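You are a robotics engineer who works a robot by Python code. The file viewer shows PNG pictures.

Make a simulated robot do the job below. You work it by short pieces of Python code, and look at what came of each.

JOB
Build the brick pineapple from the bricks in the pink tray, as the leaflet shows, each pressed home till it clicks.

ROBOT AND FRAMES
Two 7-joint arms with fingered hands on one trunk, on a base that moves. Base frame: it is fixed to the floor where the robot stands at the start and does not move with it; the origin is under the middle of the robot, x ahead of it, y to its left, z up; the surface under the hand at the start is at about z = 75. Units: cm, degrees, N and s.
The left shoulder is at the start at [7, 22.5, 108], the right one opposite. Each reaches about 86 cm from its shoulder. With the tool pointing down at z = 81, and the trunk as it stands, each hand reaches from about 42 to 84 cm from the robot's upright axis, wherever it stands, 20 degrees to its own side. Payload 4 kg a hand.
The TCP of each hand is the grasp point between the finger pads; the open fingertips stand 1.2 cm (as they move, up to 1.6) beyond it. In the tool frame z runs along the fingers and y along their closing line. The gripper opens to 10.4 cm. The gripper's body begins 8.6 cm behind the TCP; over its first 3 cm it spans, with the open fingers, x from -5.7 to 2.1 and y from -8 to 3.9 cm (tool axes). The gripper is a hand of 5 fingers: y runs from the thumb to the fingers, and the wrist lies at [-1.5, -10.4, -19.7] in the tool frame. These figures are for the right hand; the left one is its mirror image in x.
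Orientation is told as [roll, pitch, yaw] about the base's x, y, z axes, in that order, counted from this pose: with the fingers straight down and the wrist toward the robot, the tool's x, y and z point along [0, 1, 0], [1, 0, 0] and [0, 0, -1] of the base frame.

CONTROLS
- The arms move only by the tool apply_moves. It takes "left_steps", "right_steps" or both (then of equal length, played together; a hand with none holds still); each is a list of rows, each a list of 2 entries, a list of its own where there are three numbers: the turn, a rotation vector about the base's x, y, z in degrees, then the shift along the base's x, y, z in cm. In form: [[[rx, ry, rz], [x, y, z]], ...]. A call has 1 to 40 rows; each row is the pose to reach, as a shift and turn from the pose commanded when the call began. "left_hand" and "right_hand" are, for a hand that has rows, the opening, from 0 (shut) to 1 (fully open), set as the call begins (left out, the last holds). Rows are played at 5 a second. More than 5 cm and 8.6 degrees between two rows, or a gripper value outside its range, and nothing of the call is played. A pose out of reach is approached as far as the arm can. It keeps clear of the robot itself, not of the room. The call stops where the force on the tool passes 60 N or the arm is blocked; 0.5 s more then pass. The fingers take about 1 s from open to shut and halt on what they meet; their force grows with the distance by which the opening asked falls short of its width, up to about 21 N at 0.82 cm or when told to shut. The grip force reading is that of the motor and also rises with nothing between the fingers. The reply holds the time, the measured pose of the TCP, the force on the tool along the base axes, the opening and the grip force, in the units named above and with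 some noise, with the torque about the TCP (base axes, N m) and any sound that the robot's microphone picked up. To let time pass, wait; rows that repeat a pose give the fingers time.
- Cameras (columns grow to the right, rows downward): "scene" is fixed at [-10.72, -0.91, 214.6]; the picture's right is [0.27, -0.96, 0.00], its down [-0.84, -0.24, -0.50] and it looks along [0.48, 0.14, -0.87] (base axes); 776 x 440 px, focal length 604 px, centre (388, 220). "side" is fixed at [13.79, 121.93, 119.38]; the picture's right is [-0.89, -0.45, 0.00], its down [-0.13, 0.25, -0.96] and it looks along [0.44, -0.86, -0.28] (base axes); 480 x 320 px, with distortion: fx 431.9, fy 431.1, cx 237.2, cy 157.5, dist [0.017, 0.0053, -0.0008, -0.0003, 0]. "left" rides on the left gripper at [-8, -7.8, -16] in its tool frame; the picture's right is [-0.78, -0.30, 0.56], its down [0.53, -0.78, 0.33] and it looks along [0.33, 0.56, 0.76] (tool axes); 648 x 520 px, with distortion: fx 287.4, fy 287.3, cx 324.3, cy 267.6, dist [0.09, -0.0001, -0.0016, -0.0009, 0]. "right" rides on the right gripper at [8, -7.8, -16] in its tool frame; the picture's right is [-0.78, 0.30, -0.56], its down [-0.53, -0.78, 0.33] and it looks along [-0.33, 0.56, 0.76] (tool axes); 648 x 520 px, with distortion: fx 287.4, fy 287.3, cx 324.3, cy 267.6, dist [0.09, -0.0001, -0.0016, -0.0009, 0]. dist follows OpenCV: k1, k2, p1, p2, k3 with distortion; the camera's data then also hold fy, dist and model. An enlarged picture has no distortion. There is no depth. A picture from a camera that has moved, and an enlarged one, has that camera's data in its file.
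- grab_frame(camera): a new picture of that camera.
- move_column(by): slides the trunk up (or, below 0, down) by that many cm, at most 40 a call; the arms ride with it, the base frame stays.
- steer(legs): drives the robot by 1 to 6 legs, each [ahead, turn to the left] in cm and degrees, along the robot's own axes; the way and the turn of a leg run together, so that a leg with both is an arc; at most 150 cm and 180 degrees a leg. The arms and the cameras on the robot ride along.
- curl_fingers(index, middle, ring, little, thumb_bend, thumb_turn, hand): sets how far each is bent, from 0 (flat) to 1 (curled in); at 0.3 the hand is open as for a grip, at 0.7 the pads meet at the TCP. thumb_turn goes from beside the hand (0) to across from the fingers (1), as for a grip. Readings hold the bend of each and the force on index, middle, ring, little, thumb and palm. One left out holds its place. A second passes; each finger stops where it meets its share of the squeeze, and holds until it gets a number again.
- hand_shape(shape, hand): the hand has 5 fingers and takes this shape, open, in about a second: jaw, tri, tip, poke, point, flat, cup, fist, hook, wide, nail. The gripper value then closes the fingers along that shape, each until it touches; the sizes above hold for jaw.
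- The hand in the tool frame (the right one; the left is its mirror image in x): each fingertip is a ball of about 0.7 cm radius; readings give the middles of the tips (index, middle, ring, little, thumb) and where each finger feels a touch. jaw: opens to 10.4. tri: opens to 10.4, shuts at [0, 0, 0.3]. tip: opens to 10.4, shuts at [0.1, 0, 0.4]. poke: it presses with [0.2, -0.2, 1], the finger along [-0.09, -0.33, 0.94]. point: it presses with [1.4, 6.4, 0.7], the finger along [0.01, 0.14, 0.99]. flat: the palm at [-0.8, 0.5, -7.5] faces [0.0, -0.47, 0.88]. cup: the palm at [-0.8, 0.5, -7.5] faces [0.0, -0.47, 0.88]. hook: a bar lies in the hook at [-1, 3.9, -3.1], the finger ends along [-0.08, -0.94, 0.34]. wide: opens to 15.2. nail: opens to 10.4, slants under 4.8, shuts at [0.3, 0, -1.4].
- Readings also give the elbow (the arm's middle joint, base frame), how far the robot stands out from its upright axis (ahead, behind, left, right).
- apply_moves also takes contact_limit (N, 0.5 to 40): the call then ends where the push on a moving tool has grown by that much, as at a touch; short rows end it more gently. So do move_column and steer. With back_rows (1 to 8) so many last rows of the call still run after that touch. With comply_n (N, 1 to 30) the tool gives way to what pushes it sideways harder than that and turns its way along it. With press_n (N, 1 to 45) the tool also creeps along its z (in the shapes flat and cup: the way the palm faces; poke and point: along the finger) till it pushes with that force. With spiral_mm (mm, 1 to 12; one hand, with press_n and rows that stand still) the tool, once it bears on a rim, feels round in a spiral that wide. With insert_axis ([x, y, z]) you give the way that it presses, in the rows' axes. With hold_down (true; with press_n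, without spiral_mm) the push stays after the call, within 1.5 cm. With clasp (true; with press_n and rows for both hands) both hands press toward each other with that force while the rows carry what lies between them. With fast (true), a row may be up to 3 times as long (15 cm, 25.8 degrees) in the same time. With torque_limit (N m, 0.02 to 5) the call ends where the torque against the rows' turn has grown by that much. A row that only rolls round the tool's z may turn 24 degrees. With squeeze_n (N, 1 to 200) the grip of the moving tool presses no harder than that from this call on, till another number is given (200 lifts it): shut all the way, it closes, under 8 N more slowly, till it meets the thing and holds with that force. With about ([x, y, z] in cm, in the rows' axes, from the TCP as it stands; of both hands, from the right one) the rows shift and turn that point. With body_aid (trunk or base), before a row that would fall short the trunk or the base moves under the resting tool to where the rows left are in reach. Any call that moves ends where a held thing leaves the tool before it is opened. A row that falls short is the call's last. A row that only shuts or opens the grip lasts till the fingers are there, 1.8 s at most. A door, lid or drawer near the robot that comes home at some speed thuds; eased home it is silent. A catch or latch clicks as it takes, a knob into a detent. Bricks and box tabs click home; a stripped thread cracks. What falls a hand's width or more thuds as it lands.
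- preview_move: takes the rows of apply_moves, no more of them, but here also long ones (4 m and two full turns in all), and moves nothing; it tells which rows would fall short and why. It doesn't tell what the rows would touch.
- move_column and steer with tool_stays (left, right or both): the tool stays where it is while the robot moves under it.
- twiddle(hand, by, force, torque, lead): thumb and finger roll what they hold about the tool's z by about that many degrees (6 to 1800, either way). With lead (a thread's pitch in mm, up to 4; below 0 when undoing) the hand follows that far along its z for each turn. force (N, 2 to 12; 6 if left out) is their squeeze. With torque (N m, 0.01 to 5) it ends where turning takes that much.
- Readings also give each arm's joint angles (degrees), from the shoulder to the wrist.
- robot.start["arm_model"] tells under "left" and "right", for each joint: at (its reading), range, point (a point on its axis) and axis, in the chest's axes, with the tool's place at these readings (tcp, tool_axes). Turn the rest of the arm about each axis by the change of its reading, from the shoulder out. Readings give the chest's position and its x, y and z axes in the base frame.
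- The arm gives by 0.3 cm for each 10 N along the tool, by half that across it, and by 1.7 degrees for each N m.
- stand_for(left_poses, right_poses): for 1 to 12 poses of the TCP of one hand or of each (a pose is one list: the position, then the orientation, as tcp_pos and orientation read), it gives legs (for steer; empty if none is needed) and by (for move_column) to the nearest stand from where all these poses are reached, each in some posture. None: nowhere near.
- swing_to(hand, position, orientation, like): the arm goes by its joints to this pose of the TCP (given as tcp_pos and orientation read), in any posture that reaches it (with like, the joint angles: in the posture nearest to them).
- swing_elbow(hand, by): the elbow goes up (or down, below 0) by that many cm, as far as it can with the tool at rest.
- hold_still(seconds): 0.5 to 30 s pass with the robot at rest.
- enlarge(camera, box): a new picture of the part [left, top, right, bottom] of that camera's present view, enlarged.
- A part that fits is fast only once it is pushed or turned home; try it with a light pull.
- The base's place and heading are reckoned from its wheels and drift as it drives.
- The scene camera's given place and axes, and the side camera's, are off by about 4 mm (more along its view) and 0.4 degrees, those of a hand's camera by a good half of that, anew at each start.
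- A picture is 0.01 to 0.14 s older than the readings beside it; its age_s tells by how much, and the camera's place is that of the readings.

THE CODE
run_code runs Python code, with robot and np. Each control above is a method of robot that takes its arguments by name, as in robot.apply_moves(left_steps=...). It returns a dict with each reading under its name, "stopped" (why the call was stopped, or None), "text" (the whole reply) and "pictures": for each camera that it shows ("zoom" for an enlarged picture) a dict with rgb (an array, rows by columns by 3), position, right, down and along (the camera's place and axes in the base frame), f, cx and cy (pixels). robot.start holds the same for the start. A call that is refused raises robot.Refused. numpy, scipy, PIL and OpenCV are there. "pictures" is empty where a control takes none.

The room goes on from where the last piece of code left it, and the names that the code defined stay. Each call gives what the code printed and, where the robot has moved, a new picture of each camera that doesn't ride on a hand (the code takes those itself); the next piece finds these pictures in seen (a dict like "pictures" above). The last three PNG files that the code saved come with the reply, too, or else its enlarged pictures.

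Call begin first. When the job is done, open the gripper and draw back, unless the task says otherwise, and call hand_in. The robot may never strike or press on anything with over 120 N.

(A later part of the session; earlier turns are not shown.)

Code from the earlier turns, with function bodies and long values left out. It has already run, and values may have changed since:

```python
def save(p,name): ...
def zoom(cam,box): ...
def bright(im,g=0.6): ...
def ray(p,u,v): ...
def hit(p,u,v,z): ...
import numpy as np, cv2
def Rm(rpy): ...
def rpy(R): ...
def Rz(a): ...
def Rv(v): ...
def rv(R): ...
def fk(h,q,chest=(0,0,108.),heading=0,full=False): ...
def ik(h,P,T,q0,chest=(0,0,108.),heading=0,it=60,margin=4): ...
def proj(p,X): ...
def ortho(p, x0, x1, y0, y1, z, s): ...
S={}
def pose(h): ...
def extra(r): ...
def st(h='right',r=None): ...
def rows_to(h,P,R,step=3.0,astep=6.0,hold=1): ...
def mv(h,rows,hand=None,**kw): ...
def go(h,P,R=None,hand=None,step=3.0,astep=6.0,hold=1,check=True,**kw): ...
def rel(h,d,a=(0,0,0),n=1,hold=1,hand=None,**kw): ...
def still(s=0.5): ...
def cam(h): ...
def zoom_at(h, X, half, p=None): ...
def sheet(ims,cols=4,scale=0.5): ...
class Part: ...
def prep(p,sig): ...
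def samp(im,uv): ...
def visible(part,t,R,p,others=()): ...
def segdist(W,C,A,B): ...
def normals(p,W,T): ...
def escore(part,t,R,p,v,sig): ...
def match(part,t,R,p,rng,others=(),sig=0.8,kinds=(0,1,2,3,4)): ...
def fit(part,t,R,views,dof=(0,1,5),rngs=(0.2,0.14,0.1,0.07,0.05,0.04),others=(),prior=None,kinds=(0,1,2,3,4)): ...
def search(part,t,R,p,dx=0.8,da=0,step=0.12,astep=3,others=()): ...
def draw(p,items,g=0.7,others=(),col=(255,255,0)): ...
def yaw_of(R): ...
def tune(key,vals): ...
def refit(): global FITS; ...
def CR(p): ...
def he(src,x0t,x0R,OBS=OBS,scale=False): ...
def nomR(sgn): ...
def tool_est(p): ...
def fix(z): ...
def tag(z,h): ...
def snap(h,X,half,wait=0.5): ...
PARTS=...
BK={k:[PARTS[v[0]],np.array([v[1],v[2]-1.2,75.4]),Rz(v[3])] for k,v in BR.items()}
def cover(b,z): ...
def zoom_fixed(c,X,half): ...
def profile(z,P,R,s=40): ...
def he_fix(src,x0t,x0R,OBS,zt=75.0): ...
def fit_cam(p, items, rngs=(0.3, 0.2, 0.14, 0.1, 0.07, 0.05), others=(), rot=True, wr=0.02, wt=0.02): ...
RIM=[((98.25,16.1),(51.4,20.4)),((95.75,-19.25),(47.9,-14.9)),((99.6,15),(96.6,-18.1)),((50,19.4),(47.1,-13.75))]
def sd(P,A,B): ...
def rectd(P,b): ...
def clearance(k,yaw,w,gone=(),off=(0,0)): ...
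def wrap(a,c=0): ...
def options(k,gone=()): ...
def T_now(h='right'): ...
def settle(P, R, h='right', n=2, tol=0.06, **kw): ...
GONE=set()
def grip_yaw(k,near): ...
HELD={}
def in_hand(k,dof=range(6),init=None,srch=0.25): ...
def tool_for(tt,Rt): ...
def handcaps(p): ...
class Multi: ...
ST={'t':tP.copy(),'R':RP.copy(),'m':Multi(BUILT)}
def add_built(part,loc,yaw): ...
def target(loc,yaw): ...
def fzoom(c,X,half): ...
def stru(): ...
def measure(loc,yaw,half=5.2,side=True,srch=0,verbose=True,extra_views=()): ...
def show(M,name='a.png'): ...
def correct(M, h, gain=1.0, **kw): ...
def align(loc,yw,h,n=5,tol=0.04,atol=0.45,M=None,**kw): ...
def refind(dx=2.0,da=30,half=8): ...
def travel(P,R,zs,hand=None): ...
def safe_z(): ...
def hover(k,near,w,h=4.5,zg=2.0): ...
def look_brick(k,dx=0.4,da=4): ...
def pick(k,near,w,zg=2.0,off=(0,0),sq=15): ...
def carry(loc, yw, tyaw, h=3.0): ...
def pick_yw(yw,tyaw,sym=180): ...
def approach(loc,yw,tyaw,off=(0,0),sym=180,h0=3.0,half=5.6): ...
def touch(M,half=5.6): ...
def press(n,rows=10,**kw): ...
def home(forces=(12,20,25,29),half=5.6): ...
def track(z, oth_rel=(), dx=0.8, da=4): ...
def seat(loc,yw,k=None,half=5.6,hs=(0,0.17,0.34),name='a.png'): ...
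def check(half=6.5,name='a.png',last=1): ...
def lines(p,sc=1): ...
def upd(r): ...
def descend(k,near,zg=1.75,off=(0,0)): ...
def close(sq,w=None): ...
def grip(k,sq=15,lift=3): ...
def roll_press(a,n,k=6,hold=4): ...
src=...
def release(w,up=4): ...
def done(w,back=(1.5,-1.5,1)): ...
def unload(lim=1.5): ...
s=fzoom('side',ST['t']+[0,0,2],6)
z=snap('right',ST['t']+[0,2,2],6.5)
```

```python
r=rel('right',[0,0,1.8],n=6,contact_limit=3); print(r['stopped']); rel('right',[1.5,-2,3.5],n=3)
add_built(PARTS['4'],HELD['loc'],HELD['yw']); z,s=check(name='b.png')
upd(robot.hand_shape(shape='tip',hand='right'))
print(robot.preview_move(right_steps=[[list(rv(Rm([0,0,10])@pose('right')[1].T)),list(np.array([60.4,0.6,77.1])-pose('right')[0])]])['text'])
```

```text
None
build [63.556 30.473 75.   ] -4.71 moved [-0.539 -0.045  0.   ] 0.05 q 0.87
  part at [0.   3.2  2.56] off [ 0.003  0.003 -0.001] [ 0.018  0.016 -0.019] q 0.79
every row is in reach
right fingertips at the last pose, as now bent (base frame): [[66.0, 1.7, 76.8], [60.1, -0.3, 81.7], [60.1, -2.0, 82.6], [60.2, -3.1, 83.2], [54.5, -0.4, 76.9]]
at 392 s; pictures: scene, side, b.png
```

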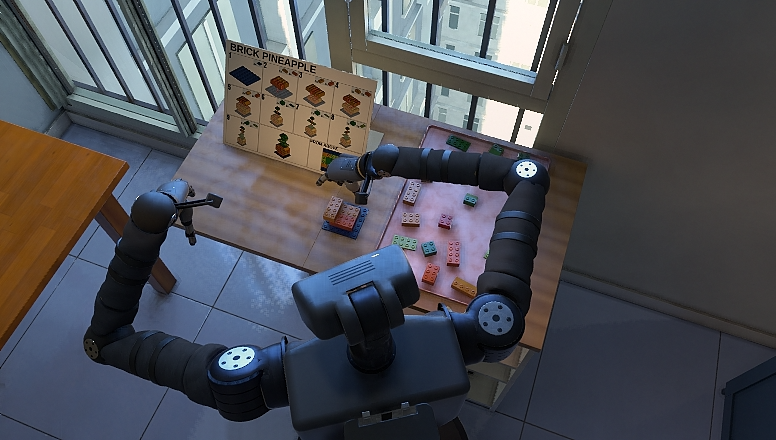

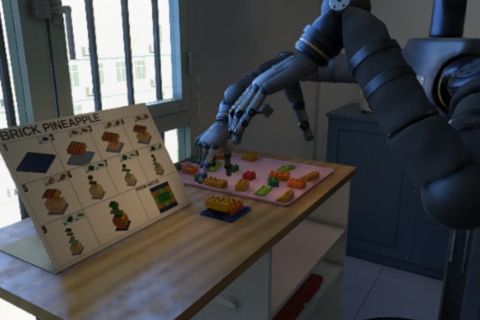

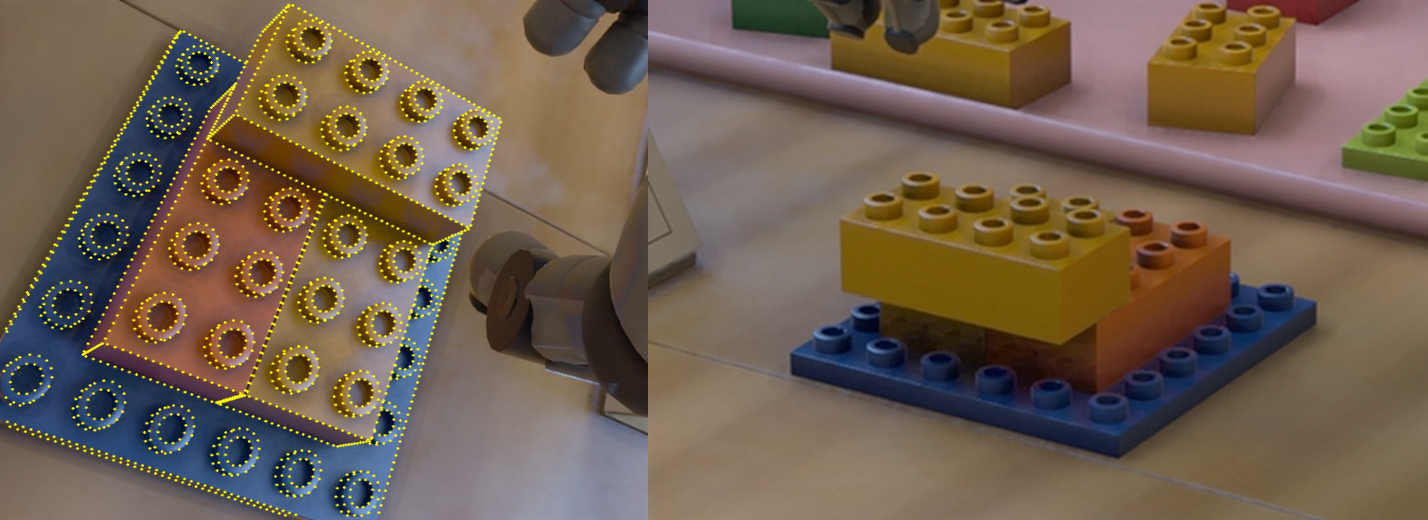

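```python
r=upd(robot.move_column(by=6)); print(S['chest position'],S['right_tcp_pos'])
pick('o4_c',10,7.3,zg=1.7,sq=10)
```

```text
[13.99, 7.25, 115.09] [65.76, 32.22, 90.82]
r pos [60.51, 1.28, 85.3] ori [0.4, 0.1, 11.3] F [-0.1, 1.0, 0.8] w 7.26 ff [0.0, 0.0, 0.1, 0.0, 0.0, 0.1] stop: None ['right hand out of reach, approached as far as the arm can: row 13 (row 13: joint 4 at its end (1 is at the shoulder); short by 0.8 cm and 2.0 degrees)', "right joints allow a turn about the tool's z of: [70.0, -260.0]"]
Traceback (most recent call last):
  File "code67", line 3, in <module>
    pick('o4_c',10,7.3,zg=1.7,sq=10)
    ~~~~^^^^^^^^^^^^^^^^^^^^^^^^^^^^
RuntimeError: move fell short
at 398 s; pictures: scene, side
```

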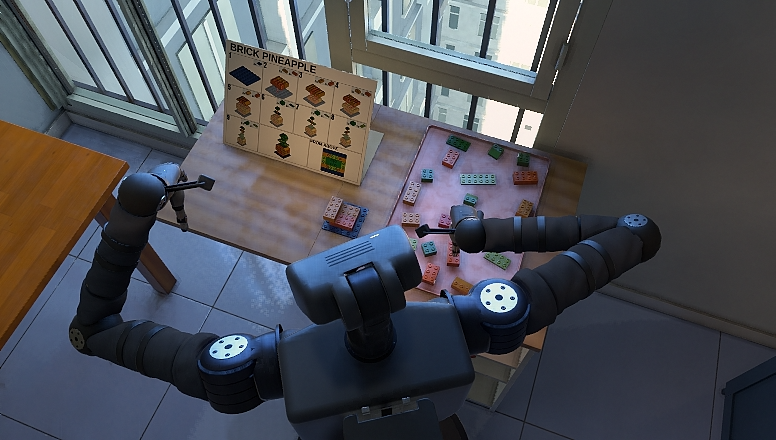

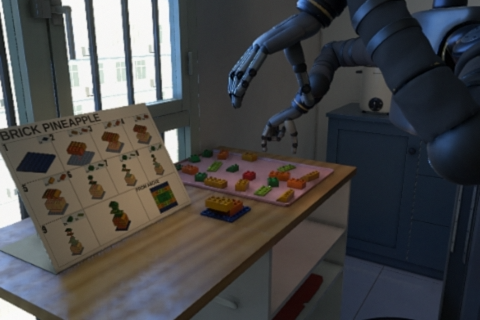

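```python
r=upd(robot.move_column(by=5)); print(S['chest position'],S['right_tcp_pos'])
go('right',[60.5,1.0,85.4],10)
pick('o4_c',10,7.3,zg=1.7,sq=10)
```

```text
[13.87, 7.34, 119.9] [60.67, 1.19, 90.23]
q [66.9, 69.3, -111.3, 135.4, 12.3, -74.3, 106.5] elbow [54.97, -30.74, 114.01]
o4_c seen [60.366  0.781 75.37 ] 9.91 q 0.93 moved [-0.027  0.149  0.   ]
  to go [-0.009 -0.109  0.002] brick z 75.4 q 0.92 tool [-0.274 -0.226  0.005]
  to go [-0.01  -0.106 -0.006] brick z 75.39 q 0.93 tool [-0.275 -0.228  0.001]
  to go [-0.048 -0.007  0.01 ] brick z 75.36 q 0.94 tool [-0.283 -0.23  -0.052]
expected [ 0.01  -0.055  1.69 ]
  w 5.21 gf 10.1 [7.1, 0.0, 0.0, 0.0, 7.2, 0.0] [[-0.04, 3.08, 0.42], [-0.9, -0.38, -5.22], [0.05, -3.64, 0.32]] [0.02, 0.59, 3.84]
  w 5.06 gf 9.8 [0.1, 0.0, 0.1, 0.0, 0.0, 0.1] [[-0.04, 3.08, 0.42], [-0.91, -0.26, -5.54], [0.05, -3.64, 0.32]] [0.18, 0.92, 3.9]
None
None
r pos [60.42, 0.6, 79.91] ori [-0.3, -0.2, 9.9] F [-0.1, 0.2, -0.2] w 5.08 ff [9.6, 0.0, 0.0, 0.0, 9.5, 0.0] stop: None []
in hand [-0.013 -0.259  1.855] world tilt/yaw [-0.378  0.267  9.614] q 0.94
at 413 s; pictures: scene, side, a.png
```

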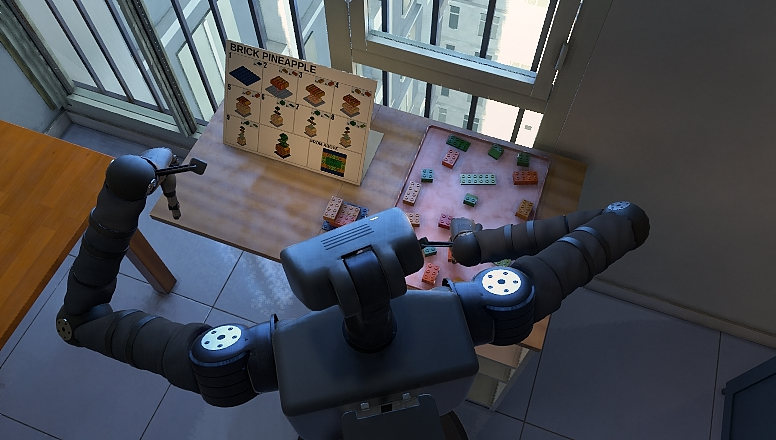

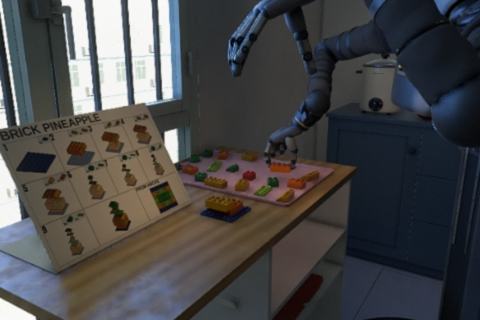

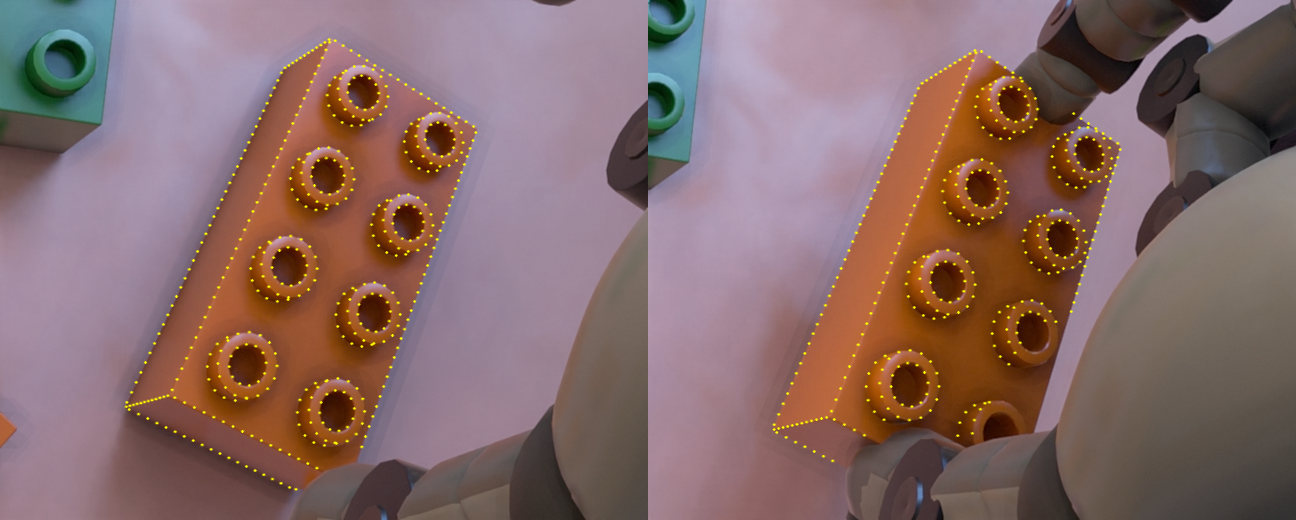

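```python
M=approach((0,0,2.56),0,-5,off=(0,-0.25),half=6)
M=touch(M,half=6)
```

```text
tool [63.779 30.216 82.417] [ 0.057 -0.496 -4.429]
q [70.5, 12.3, -97.5, 88.5, 36.2, -93.7, 114.2] [60.02, 0.13, 109.03]
err [-0.07  -0.051  3.012] rot [-0.317 -0.17  -0.323] | hand cam only [-0.058 -0.071  2.977] [-0.432 -0.093 -0.364] | q 0.94 0.73 build q 0.86 0.62 build moved [-0.016  0.084  0.     0.06 ] side [ 0.019 -0.095 -0.006] rel [ 0.008 -0.279  1.798]
err [ 0.053 -0.075  2.709] rot [0.045 0.277 0.008] | hand cam only [ 0.068 -0.096  2.669] [-0.069  0.367 -0.032] | q 0.95 0.75 build q 0.85 0.62 build moved [-0.026  0.099  0.    -0.042] side [ 0.018 -0.094 -0.005] rel [ 0.015 -0.282  1.792]
err [ 0.027 -0.278  0.783] rot [-0.101  0.106  0.038] | hand cam only [ 0.008 -0.264  0.805] [ 0.022  0.294 -0.034] | q 0.85 0.71 build q 0.88 0.65 build moved [-0.035  0.061  0.    -0.033] side [-0.006 -0.05  -0.002] rel [-0.01  -0.255  1.84 ]
err [-0.074  0.241  0.72 ] rot [ 0.039 -0.247 -0.026] | hand cam only [-0.087  0.26   0.735] [ 0.334 -0.    -0.095] | q 0.87 0.64 build q 0.36 0.63 build moved [-0.053  0.004  0.     0.004] side [-0.007 -0.101  0.006] rel [-0.008 -0.264  1.828]
Traceback (most recent call last):
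  File "code69", line 2, in <module>
    M=approach((0,0,2.56),0,-5,off=(0,-0.25),half=6)
  File "code38", line 6, in align
    if M['q']<0.45 or M['qc']<0.55: show(M); raise RuntimeError('poor fit')
                                             ^^^^^^^^^^^^^^^^^^^^^^^^^^^^^^
RuntimeError: poor fit
at 422 s; pictures: scene, side, a.png
```

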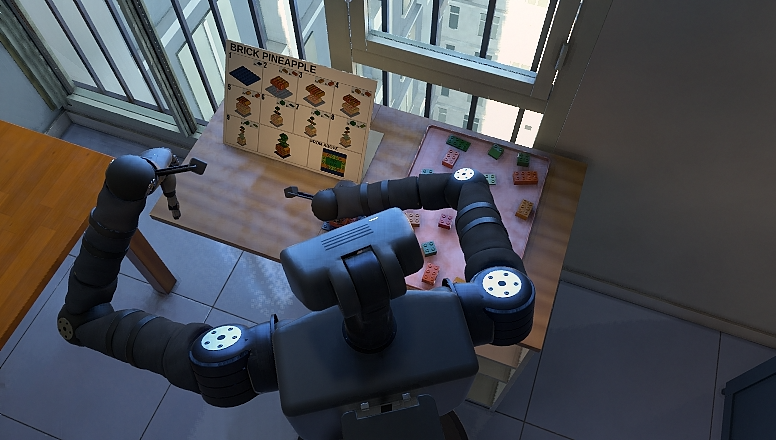

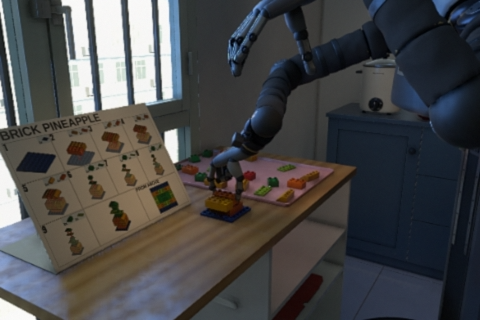

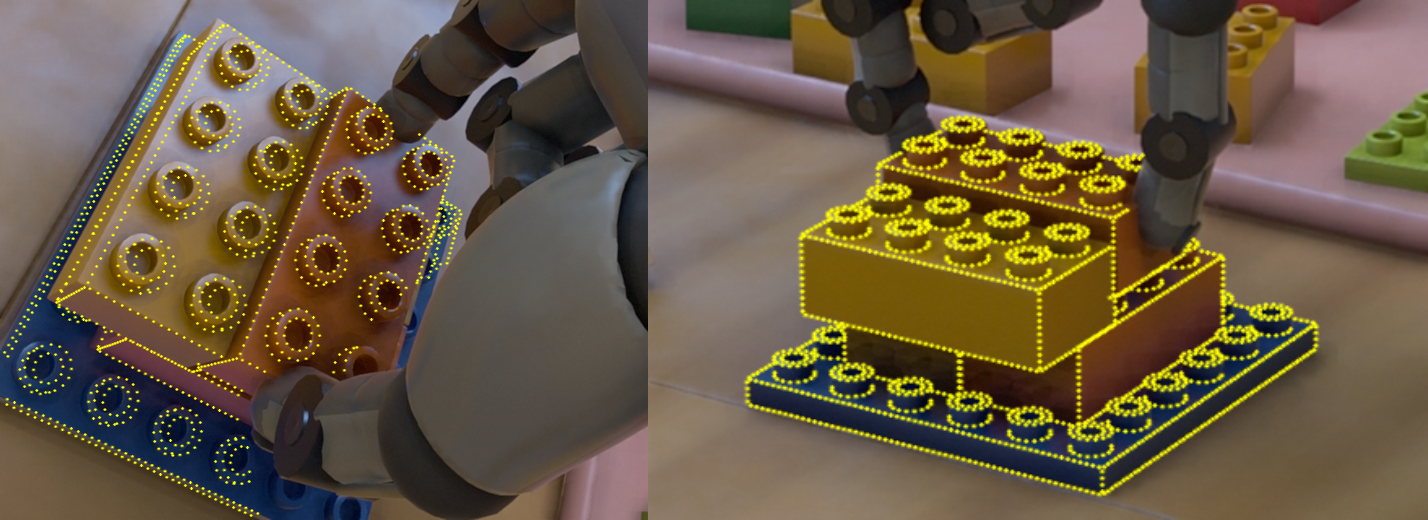

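```python
src='''
def measure(loc,yaw,half=5.6,side=True,srch=0,verbose=True):
    part=BK[HELD['k']][0]; tt,Rt=target(loc,yaw)
    z=snap('right',tt+[0,0,0.6],half); z['caps']=handcaps(z); P,R=z['T']; th,Rh=HELD['rel']
    t,Rb=P+R@th,R@Rh; pr=np.array([0.02,0.02,0.1,0.004,0.004,0.002])
    t_,Rb_,q0=fit(part,t,Rb,[z],dof=range(6),rngs=(0.12,0.08,0.06,0.04),prior=pr,others=[stru()])
    if q0<0.75 or srch:
        for dz in (0,0.2,0.4):
            t2,R2=search(part,t+[0,0,dz],Rb,z,dx=max(srch,0.3),da=2,step=0.05,astep=1,others=[stru()])
            t2,R2,q2=fit(part,t2,R2,[z],dof=range(6),rngs=(0.14,0.12,0.08,0.06,0.04),prior=pr*0.5,others=[stru()])
            if q2>q0: t_,Rb_,q0=t2,R2,q2
            if q0>0.75: break
    t,Rb=t_,Rb_; oth=[(part,t,Rb)]
    ts,Rs,qs=fit(*stru(),[z],others=oth,rngs=(0.14,0.1,0.07,0.05,0.04))
    if qs<0.7:
        t2,R2=search(*stru(),z,dx=0.6,da=3,step=0.05,astep=1,others=oth)
        t2,R2,q2=fit(ST['m'],t2,R2,[z],others=oth,rngs=(0.1,0.07,0.05,0.04))
        if q2>qs: ts,Rs,qs=t2,R2,q2
    dS=np.r_[(ts-ST['t'])[:2],yaw_of(Rs)-yaw_of(ST['R'])]
    if qs>0.45: ST['t'],ST['R']=ts,Rs
    tt,Rt=target(loc,yaw); views=[z]; C0,M0=z['position'].copy(),CR(z)
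    xc,qc=fit_cam(z,[stru()],rngs=(0.1,0.07,0.05,0.04),others=oth,wr=0.3,wt=0.3)
    D2=CR(z)@M0.T; t=z['position']+D2@(t-C0); Rb=D2@Rb; t1,R1=t.copy(),Rb.copy()
    s=None
    if side:
        s=fzoom('side',tt+[0,0,-0.5],6.0); s['caps']=z['caps']
        xs,qsd=fit_cam(s,[stru()],rngs=(0.2,0.14,0.1,0.07,0.05),others=[(part,t,Rb)],wr=0.6,wt=0.06)
        if qsd>0.4: views.append(s)
        t,Rb,q=fit(part,t,Rb,views,dof=range(6),rngs=(0.1,0.08,0.06,0.05),others=[stru()])
    else: q=q0; xs=np.zeros(6); qsd=0
    tb=C0+D2.T@(t-z['position']); HELD['rel']=(R.T@(tb-P),R.T@D2.T@Rb)
    e=ST['R'].T@(t-tt); a=ST['R'].T@rv(Rb@Rt.T); e1=ST['R'].T@(t1-tt)
    if verbose: print('err',e,'rot',a.round(2),'| cam1',e1.round(2),'| q %.2f %.2f build q %.2f %.2f'%(q0,q,qc,qsd),'moved',dS.round(2),'rel',HELD['rel'][0].round(2))
    return dict(z=z,s=s,it=(part,t,Rb),e=e,a=a,P=P,R=R,tb=tb,dS=np.r_[dS[:2],0,dS[2]],q=q,qc=qc,ts=ST['t'],Rs=ST['R'],D2=D2)
'''
open('lib20.py','w').write(src); exec(src)
M=align(HELD['loc'],HELD['yw'],0.65,half=6)
M=touch(M,half=6)
```

```text
err [-0.052  0.036  0.666] rot [ 0.14 -0.27 -0.07] | cam1 [-0.06  0.05  0.68] | q 0.93 0.73 build q 0.87 0.65 moved [-0.03  0.2   0.06] rel [-0.   -0.26  1.83]
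err [ 0.061 -0.018  0.65 ] rot [-0.03  0.15 -0.06] | cam1 [0.04 0.   0.68] | q 0.91 0.71 build q 0.89 0.65 moved [-0.05 -0.03  0.09] rel [-0.   -0.26  1.84]
err [-0.02  -0.043  0.732] rot [-0.12  0.15 -0.08] | cam1 [-0.04 -0.02  0.76] | q 0.93 0.73 build q 0.88 0.63 moved [ 0.11 -0.03 -0.09] rel [-0.01 -0.26  1.83]
err [ 0.009 -0.009  0.609] rot [ 0.15 -0.36 -0.01] | cam1 [-0.01  0.01  0.64] | q 0.93 0.73 build q 0.89 0.62 moved [-0.04  0.09  0.04] rel [-0.   -0.26  1.84]
stopped []
err [-0.003 -0.012  0.346] rot [-0.46 -0.3   0.1 ] | cam1 [-0.02  0.01  0.36] | q 0.92 0.75 build q 0.89 0.65 moved [-0.02 -0.02 -0.07] rel [-0.03 -0.26  1.81]
[-0.18, 0.2, 1.77]
at 429 s; pictures: scene, side, a.png
```

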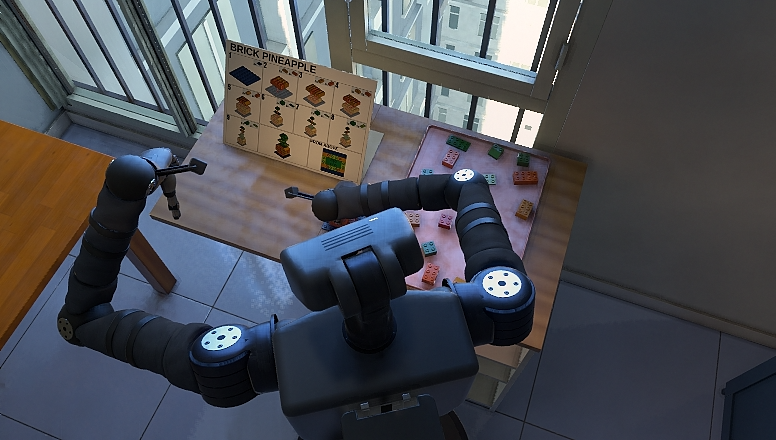

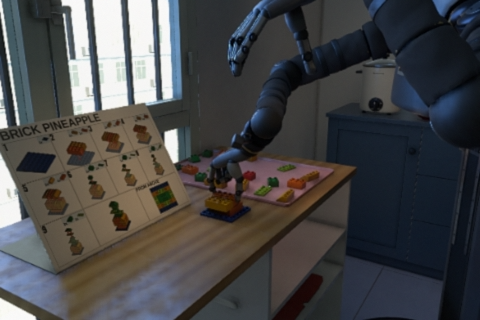

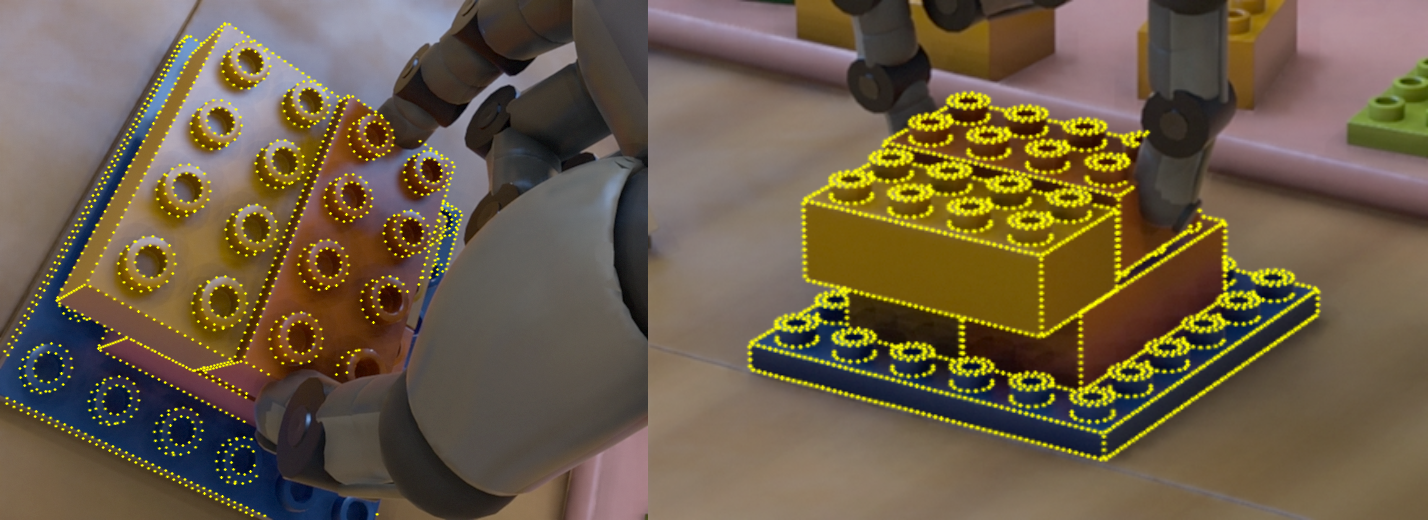

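```python
src='''
def letgo(w,pre=7,up=4.5):
    if pre: press(pre,rows=6)
    F=still(0.5)['right_mean force'][2]
    if F>3: rel('right',[0,0,(F-2)*0.028],n=2,hold=1)
    rel('right',[0,0,0],n=1,hold=4,hand=w/10.4); st()
    r=rel('right',[0,0,1.8],n=6,contact_limit=3)
    if r['stopped']: st(); raise RuntimeError('caught on the way up')
    rel('right',[0,0,up-1.8],n=3)
def poke_R(ty,tilt=14):
    f=np.array([-0.09,-0.33,0.94]); ax=np.cross(f,[0,0,1]); ax/=np.linalg.norm(ax)
    return Rm([0,0,ty])@Rv(ax*tilt)
def poke_to(pt,ty,tilt=14):
    # pt: point on a top face, in the build's frame
    if S['right_shape']!='poke': upd(robot.hand_shape(shape='poke',hand='right')); still(1)
    R=poke_R(ty,tilt); ft=np.array([0.24,-0.03,0.25])
    top=ST['t']+ST['R']@np.array(pt,float); P=top+[0,0,0.7+1.3]-R@ft
    go('right',P+[0,0,1.2],R); 
    z=snap('right',top,6.5); z['caps']=handcaps(z); track(z,HELD.get('loose',()))
    top=ST['t']+ST['R']@np.array(pt,float); P=top+[0,0,0.7+1.3]-R@ft
    print('off',settle(P,R,n=3,tol=0.08)[0]-P)
    r=rel('right',[0,0,-1.8],n=10,contact_limit=3)
    p,r_=T_now(); print('touch' if r['stopped'] else 'NO TOUCH','tip rel',ST['R'].T@(p+r_@S['right_fingertips'][0]-top),S['right_finger forces'])
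    return top
def poke_press(top,forces):
    for n in forces:
        r=press(n,rows=8); p,r_=T_now(); print('   tip rel',ST['R'].T@(p+r_@S['right_fingertips'][0]-top),S['right_fingertips'][0],S['right_finger forces'])
        if 'click' in r['text']: return True
    return False
def poke_off():
    rel('right',[0,0,2.4],n=8); rel('right',[0,0,2.5],n=2)
'''
open('lib21.py','w').write(src); exec(src)
letgo(7.3); M=seat(HELD['loc'],HELD['yw'],name='b.png')
assert np.linalg.norm(M['e'][:2])<0.08 and M['e'][2]<0.38
HELD['loose']=[(BK[HELD['k']][0],np.array(HELD['loc'])+[0,0,M['e'][2]],HELD['yw'])]
top=poke_to(np.array(HELD['loc'])+[0,0,1.92],40)
ck=poke_press(top,(10,20,26,31,36))
M=seat(HELD['loc'],HELD['yw'])
```

```text
press 7 z [63.85, 30.56, 79.6] F [0.2, 0.9, 6.7] [-0.33, 0.23, 5.25] w 5.08 []
r pos [63.83, 30.55, 79.61] ori [0.2, -0.7, -4.4] F [-0.1, -0.1, 0.1] w 7.25 ff [0.0, 0.0, 0.0, 0.1, 0.0, 0.0] stop: None ["right joints allow a turn about the tool's z of: [90.0, -90.0]"]
build [63.548 30.58  75.   ] -4.73 moved [ 0.021 -0.098  0.   ] -0.05 q 0.61
seat: off [-0.003 -0.008  0.331] rot [-0.106 -0.378  0.069] q 0.79
build [63.544 30.616 75.   ] -4.73 moved [-0.004  0.037  0.   ] 0.0 q 0.79
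off [-0.004 -0.025 -0.057]
touch tip rel [0.04  0.001 1.103] [0.4, 0.1, 0.0, 0.0, 0.1, 0.1]
press 10 z [63.69, 30.5, 80.68] F [1.2, -0.4, 9.0] [0.41, -0.29, 8.99] w 0.0 []
   tip rel [0.022 0.049 0.998] [0.23, 0.01, 0.26] [9.2, 0.0, 0.0, 0.1, 0.0, 0.0]
press 20 z [64.08, 30.61, 80.35] F [4.7, 2.8, 18.9] [3.05, 0.87, 17.27] w 0.0 []
   tip rel [-0.123 -0.066  0.802] [0.29, -0.6, 0.01] [18.6, 0.0, 0.0, 0.1, 0.0, 0.0]
   >> (451.5, ['heard: click'])
press 26 z [64.06, 30.75, 80.36] F [6.3, 2.4, 24.8] [5.12, 1.83, 24.9] w 0.0 ['heard: click']
   tip rel [-0.33  -0.11   0.841] [0.37, -0.7, -0.08] [27.6, 0.1, 0.1, 0.1, 0.0, 0.0]
build [63.591 30.597 75.   ] -4.64 moved [ 0.047 -0.019  0.   ] 0.09 q 0.55
seat: off [-0.004 -0.001  0.01 ] rot [ 0.386 -0.358  0.32 ] q 0.65
at 452 s; pictures: scene, side, b.png, a.png
```

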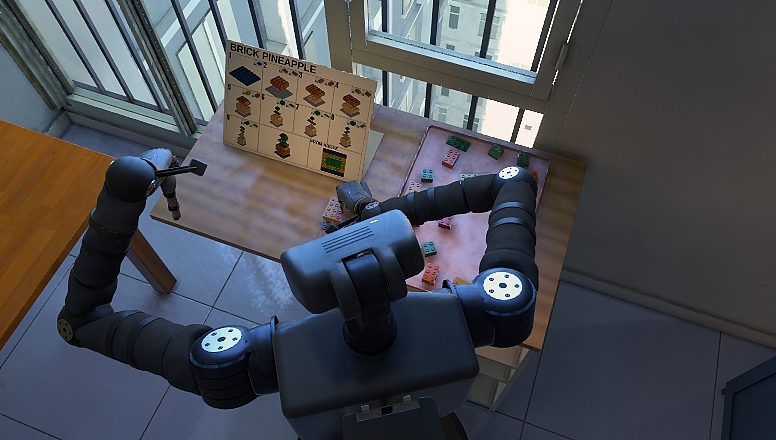

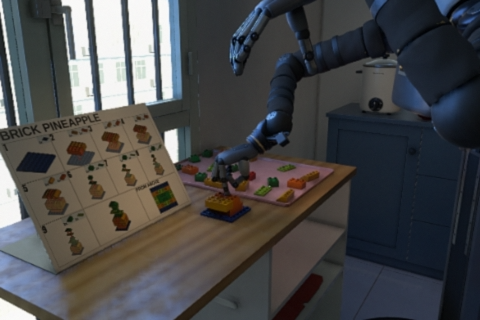

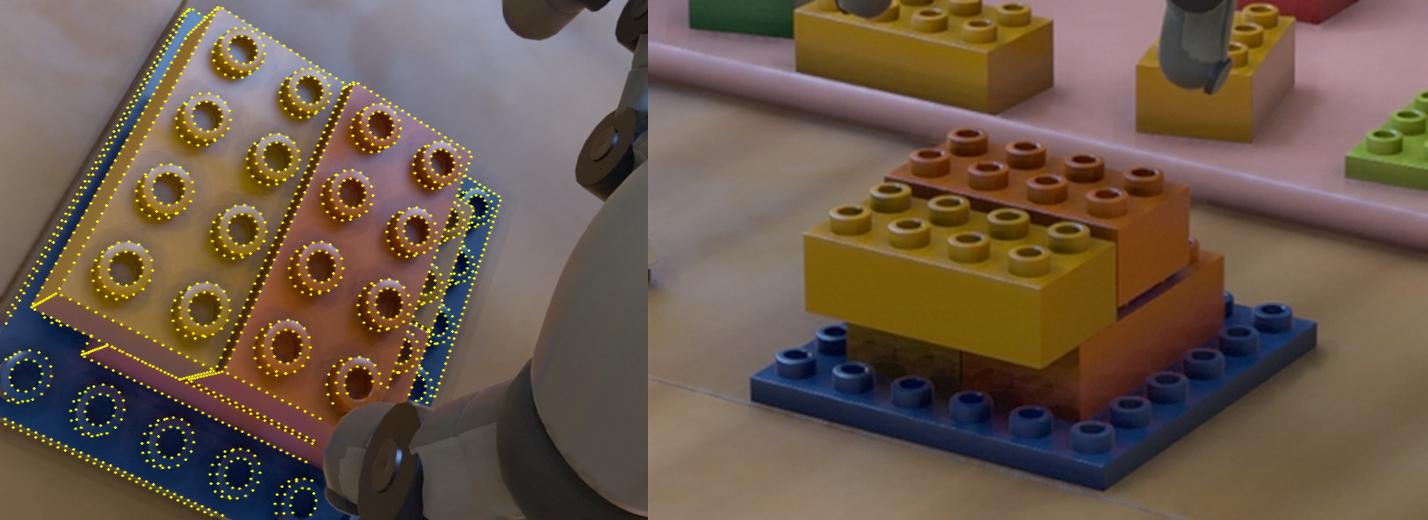

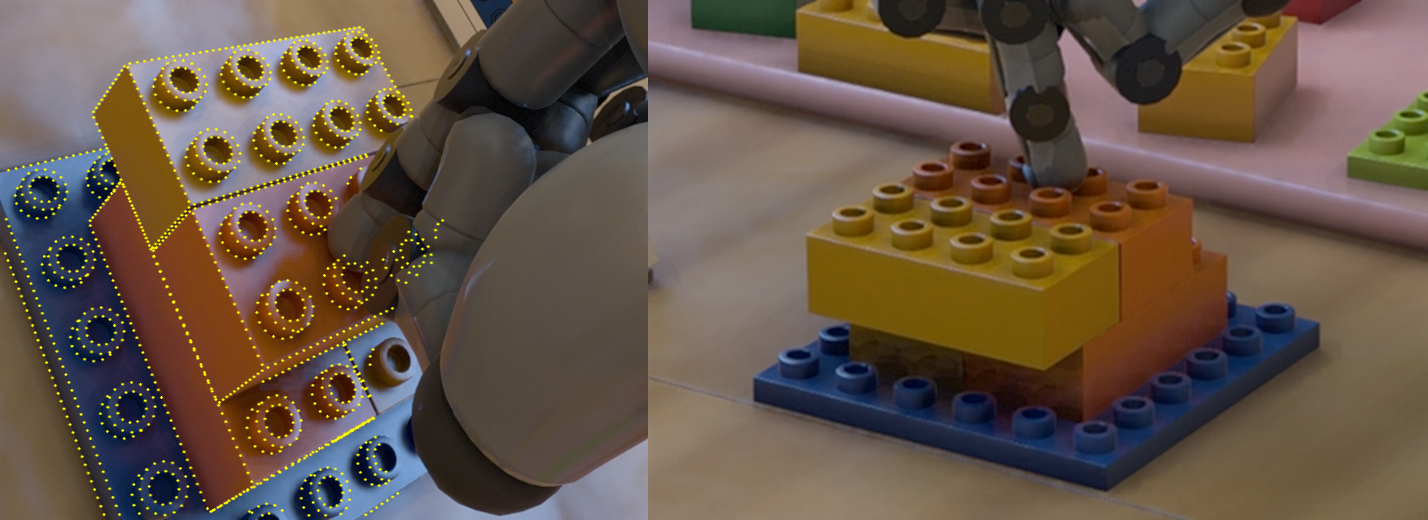

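```python
src='''
def finish(shape='tip'):
    poke_off(); add_built(BK[HELD['k']][0],HELD['loc'],HELD['yw']); HELD['loose']=()
    rel('right',[1,-2,1.5],n=2); upd(robot.hand_shape(shape=shape,hand='right'))
    return check(name='b.png')
def clear_tip(k,yaw,w,offx=0):
    ey=Rz(yaw)[:2,0]; ex=Rz(yaw)[:2,1]; c=BK[k][1][:2]+ex*offx; out=[]
    for nm,y,r,hi in [('th',-(w/2+.78),.78,0),('thk',-(w/2+1.35),.8,1),('ix',w/2+.7,.7,0),('ixk',w/2+1.4,.65,1)]:
        P=c+ey*y; best=(9,'')
        for kk,b in BK.items():
            if kk==k or kk in GONE or (hi and b[0].plate): continue
            best=min(best,(rectd(P,b)-r,kk))
        if not hi:
            for A,B in RIM: best=min(best,(sd(P,A,B)-0.3-r*0.9,'rim'))
        out.append((nm,round(float(best[0]),2),best[1]))
    return out
'''
open('lib22.py','w').write(src); exec(src)
z,s=finish()
print(clear_tip('y4_a',-6,7.1,0.65))
```

```text
build [63.515 30.352 75.   ] -4.61 moved [-0.076 -0.245  0.   ] 0.03 q 0.74
  part at [0.   0.   2.56] off [-0.002  0.004  0.005] [ 0.22  -0.172  0.08 ] q 0.76
[('th', 1.33, 'rim'), ('thk', 1.29, 'y3_b'), ('ix', 0.98, 'g2_a'), ('ixk', 0.79, 'g2_a')]
at 457 s; pictures: scene, side, b.png
```

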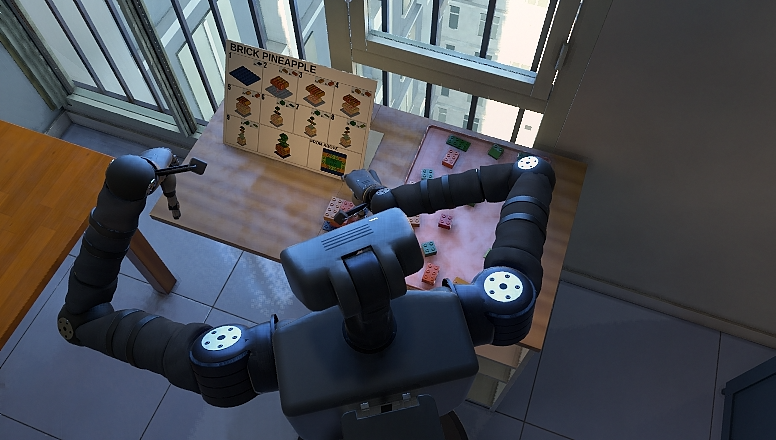

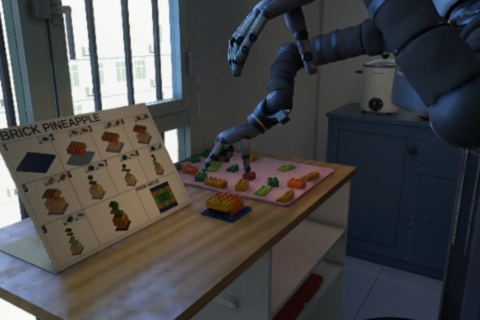

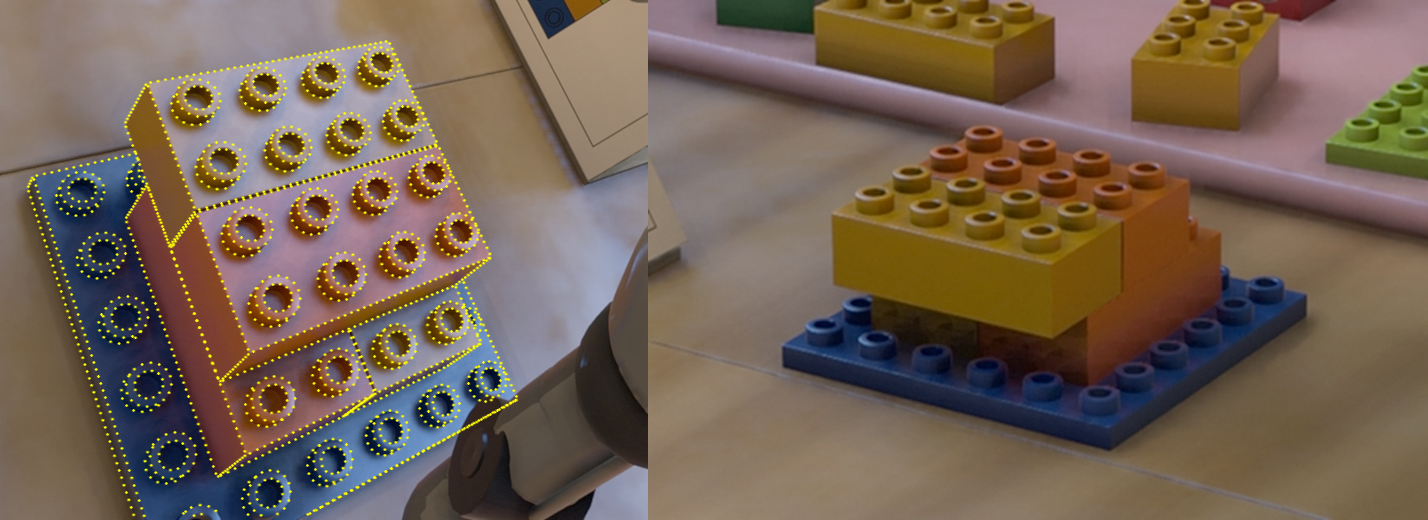

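```python
upd(robot.move_column(by=-6))
pick('y4_a',-6,7.2,zg=1.7,off=(0.65,0),sq=12)
```

```text
q [81.2, 40.6, -100.5, 101.3, 42.8, -82.5, 103.9] elbow [62.85, -15.06, 109.49]
y4_a seen [75.197 15.2   75.37 ] -6.12 q 0.93 moved [-0.048  0.043  0.   ]
  to go [-0.078 -0.008 -0.041] brick z 75.45 q 0.86 tool [ 0.107 -0.046  0.005]
expected [-0.669 -0.079  1.74 ]
  w 5.14 gf 11.9 [0.7, 0.0, 0.1, 0.1, 0.9, 0.0] [[0.0, 2.37, 0.56], [-0.9, -0.25, -4.68], [0.04, -4.73, 0.3]] [0.63, -1.13, 3.77]
  w 4.89 gf 12.2 [0.0, 0.0, 0.1, 0.0, 0.0, 0.0] [[-0.01, 2.45, 0.42], [-0.85, -0.31, -5.09], [-0.02, -4.26, 0.3]] [0.34, -1.14, 3.69]
None
None
r pos [75.25, 15.69, 80.13] ori [0.1, 0.0, -6.2] F [-0.7, 0.1, 0.4] w 4.78 ff [11.6, 0.1, 0.1, 0.0, 11.6, 0.1] stop: None []
in hand [-0.595  0.551  2.036] world tilt/yaw [ 0.983 -0.583 -6.042] q 0.49
at 472 s; pictures: scene, side, a.png
```

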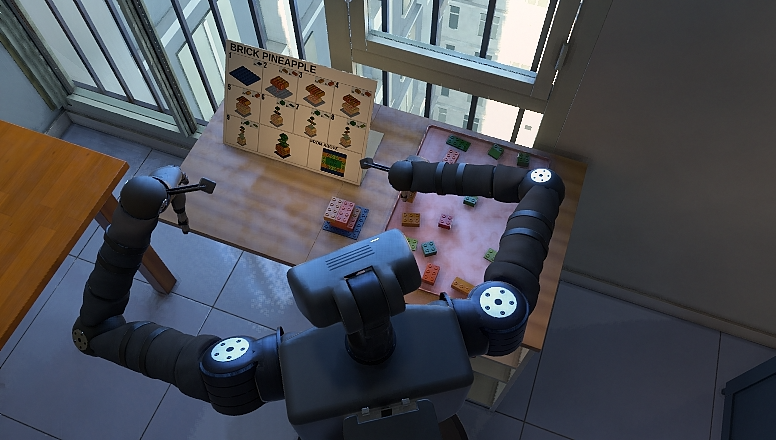

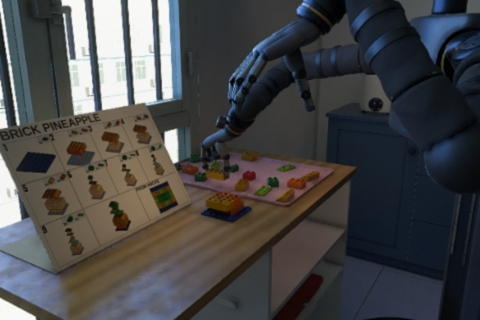

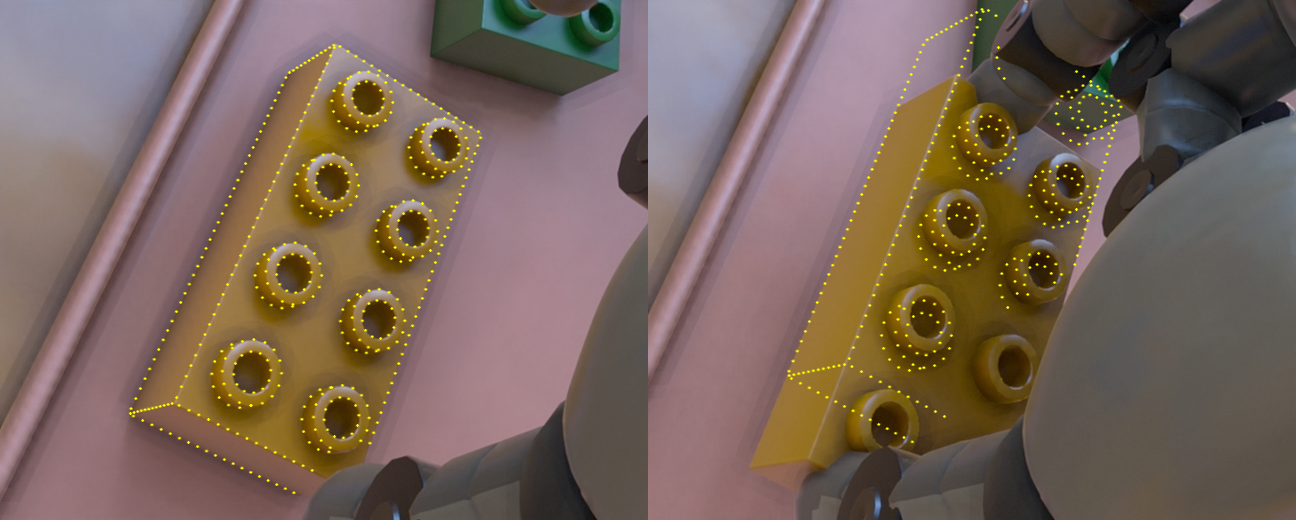

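```python
src='''
def rel_from_tips():
    ft=np.array(S['right_fingertips']); yf=ft[0][1] if ft[1][2]<-3 else (ft[0][1]+ft[1][1])/2
    th,Rh=HELD['rel']; th=th.copy(); th[1]=(yf+ft[4][1])/2; HELD['rel']=(th,Rh)
def grip(k,sq=15,lift=3):
    print('expected',HELD['rel'][0])
    close(sq)
    r=rel('right',[0,0,lift],n=4); still(); st(); GONE.add(k); rel_from_tips()
    return in_hand(k,srch=0.35)
'''
open('lib23.py','w').write(src); exec(src)
HELD['rel']=(np.array([-0.65,0,1.8]),HELD['rel'][1]); rel_from_tips(); z,it=in_hand('y4_a',srch=0.35); save(draw(z,[it]),'b.png')
M=approach((0,-3.2,2.56),0,-5,off=(0,-0.25),half=6)
M=touch(M,half=6)
```

```text
in hand [-0.541 -0.946  1.868] world tilt/yaw [-0.562  1.047 -6.607] q 0.93
tool [64.183 27.366 82.452] [ 0.646 -1.085 -4.121]
q [79.9, 18.4, -99.7, 99.8, 43.6, -95.8, 116.6] [62.31, -2.49, 108.37]
err [0.004 0.166 3.007] rot [0.23 0.01 0.22] | cam1 [0.01 0.15 2.99] | q 0.93 0.66 build q 0.79 0.57 moved [-0.04 -0.    0.02] rel [-0.52 -0.96  1.84]
err [-0.023  0.05   2.7  ] rot [ 0.05  0.17 -0.37] | cam1 [-0.    0.04  2.67] | q 0.93 0.64 build q 0.80 0.60 moved [ 0.04 -0.05 -0.09] rel [-0.52 -0.97  1.84]
err [ 0.011 -0.267  0.795] rot [0.29 0.04 1.38] | cam1 [ 0.01 -0.28  0.78] | q 0.90 0.66 build q 0.83 0.59 moved [-0.02  0.03  0.03] rel [-0.49 -0.93  1.86]
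err [-0.043  0.015  0.638] rot [ 0.57 -0.14 -0.29] | cam1 [-0.07  0.04  0.67] | q 0.90 0.70 build q 0.80 0.59 moved [-0.    0.12 -0.43] rel [-0.42 -0.93  1.89]
err [-0.018 -0.015  0.666] rot [ 0.24 -0.15 -0.15] | cam1 [-0.04  0.01  0.69] | q 0.92 0.68 build q 0.81 0.59 moved [ 0.03  0.01 -0.04] rel [-0.43 -0.93  1.89]
stopped []
err [ 0.001 -0.01   0.303] rot [ 0.44 -0.16  0.01] | cam1 [-0.03  0.02  0.34] | q 0.90 0.71 build q 0.80 0.60 moved [-0.01  0.01  0.23] rel [-0.45 -0.93  1.87]
[-0.17, -0.6, 1.29]
at 485 s; pictures: scene, side, b.png, a.png
```

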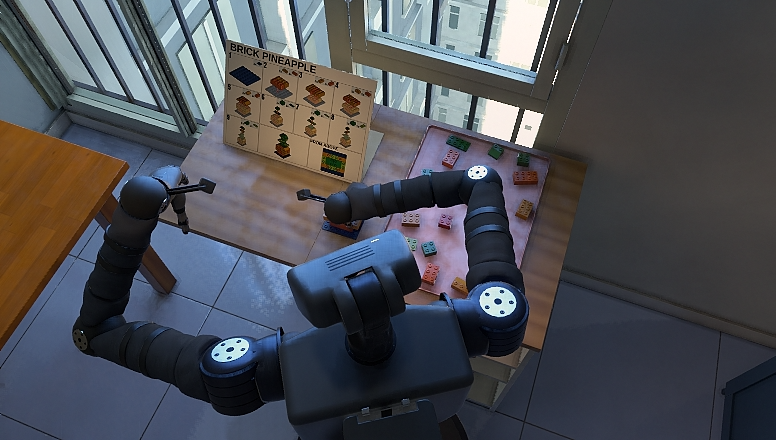

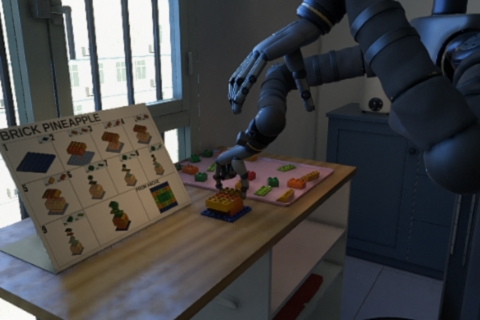

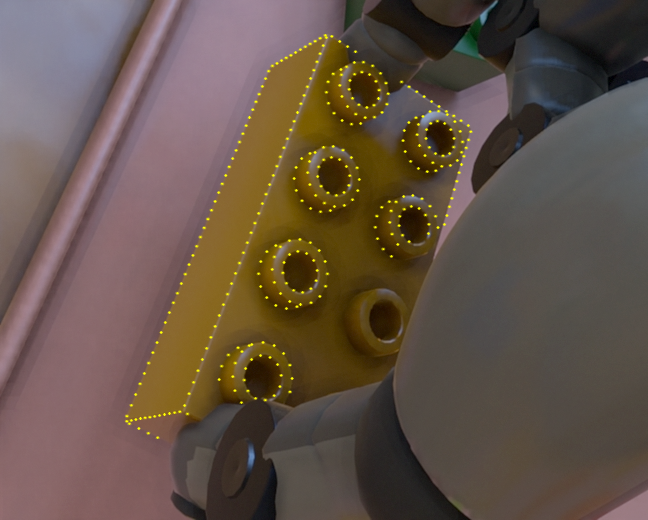

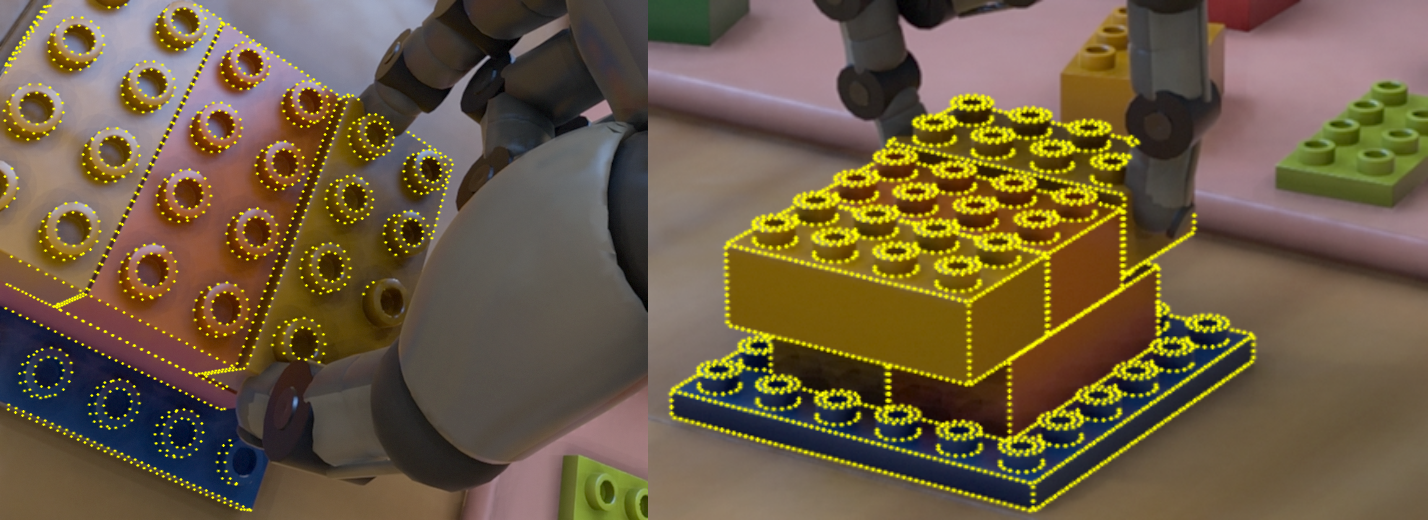

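```python
for n in (8,13,17):
    r=press(n,rows=8,squeeze_n=200,hand=0)
    M=measure(HELD['loc'],HELD['yw'],half=6); show(M)
    if 'click' in r['text'] or abs(M['a'][0])>2.0: break
print(S['right_finger forces'],S.get('right_touch'))
```

```text
press 8 z [64.16, 27.65, 79.7] F [-0.5, -3.4, 7.4] [-0.19, -2.18, 6.91] w 4.78 []
err [0.004 0.009 0.301] rot [-0.95 -0.39  0.25] | cam1 [-0.01  0.02  0.32] | q 0.91 0.72 build q 0.79 0.60 moved [-0.02  0.11  0.59] rel [-0.33 -0.89  1.8 ]
   >> (488.9, ['heard: click'])
press 13 z [64.19, 27.48, 79.39] F [0.0, -4.4, 12.7] [-0.28, -3.53, 10.54] w 4.83 ['heard: click']
err [ 0.004  0.018 -0.004] rot [ 0.31 -0.07  0.15] | cam1 [ 0.    0.01 -0.01] | q 0.91 0.73 build q 0.80 0.61 moved [ 0.03 -0.07 -0.  ] rel [-0.28 -0.9   1.77]
[21.6, 0.1, 0.1, 0.0, 21.3, 0.1] [[0.3, 2.3, 0.41], None, None, None, [0.19, -4.0, 0.34]]
at 489 s; pictures: scene, side, a.png
```

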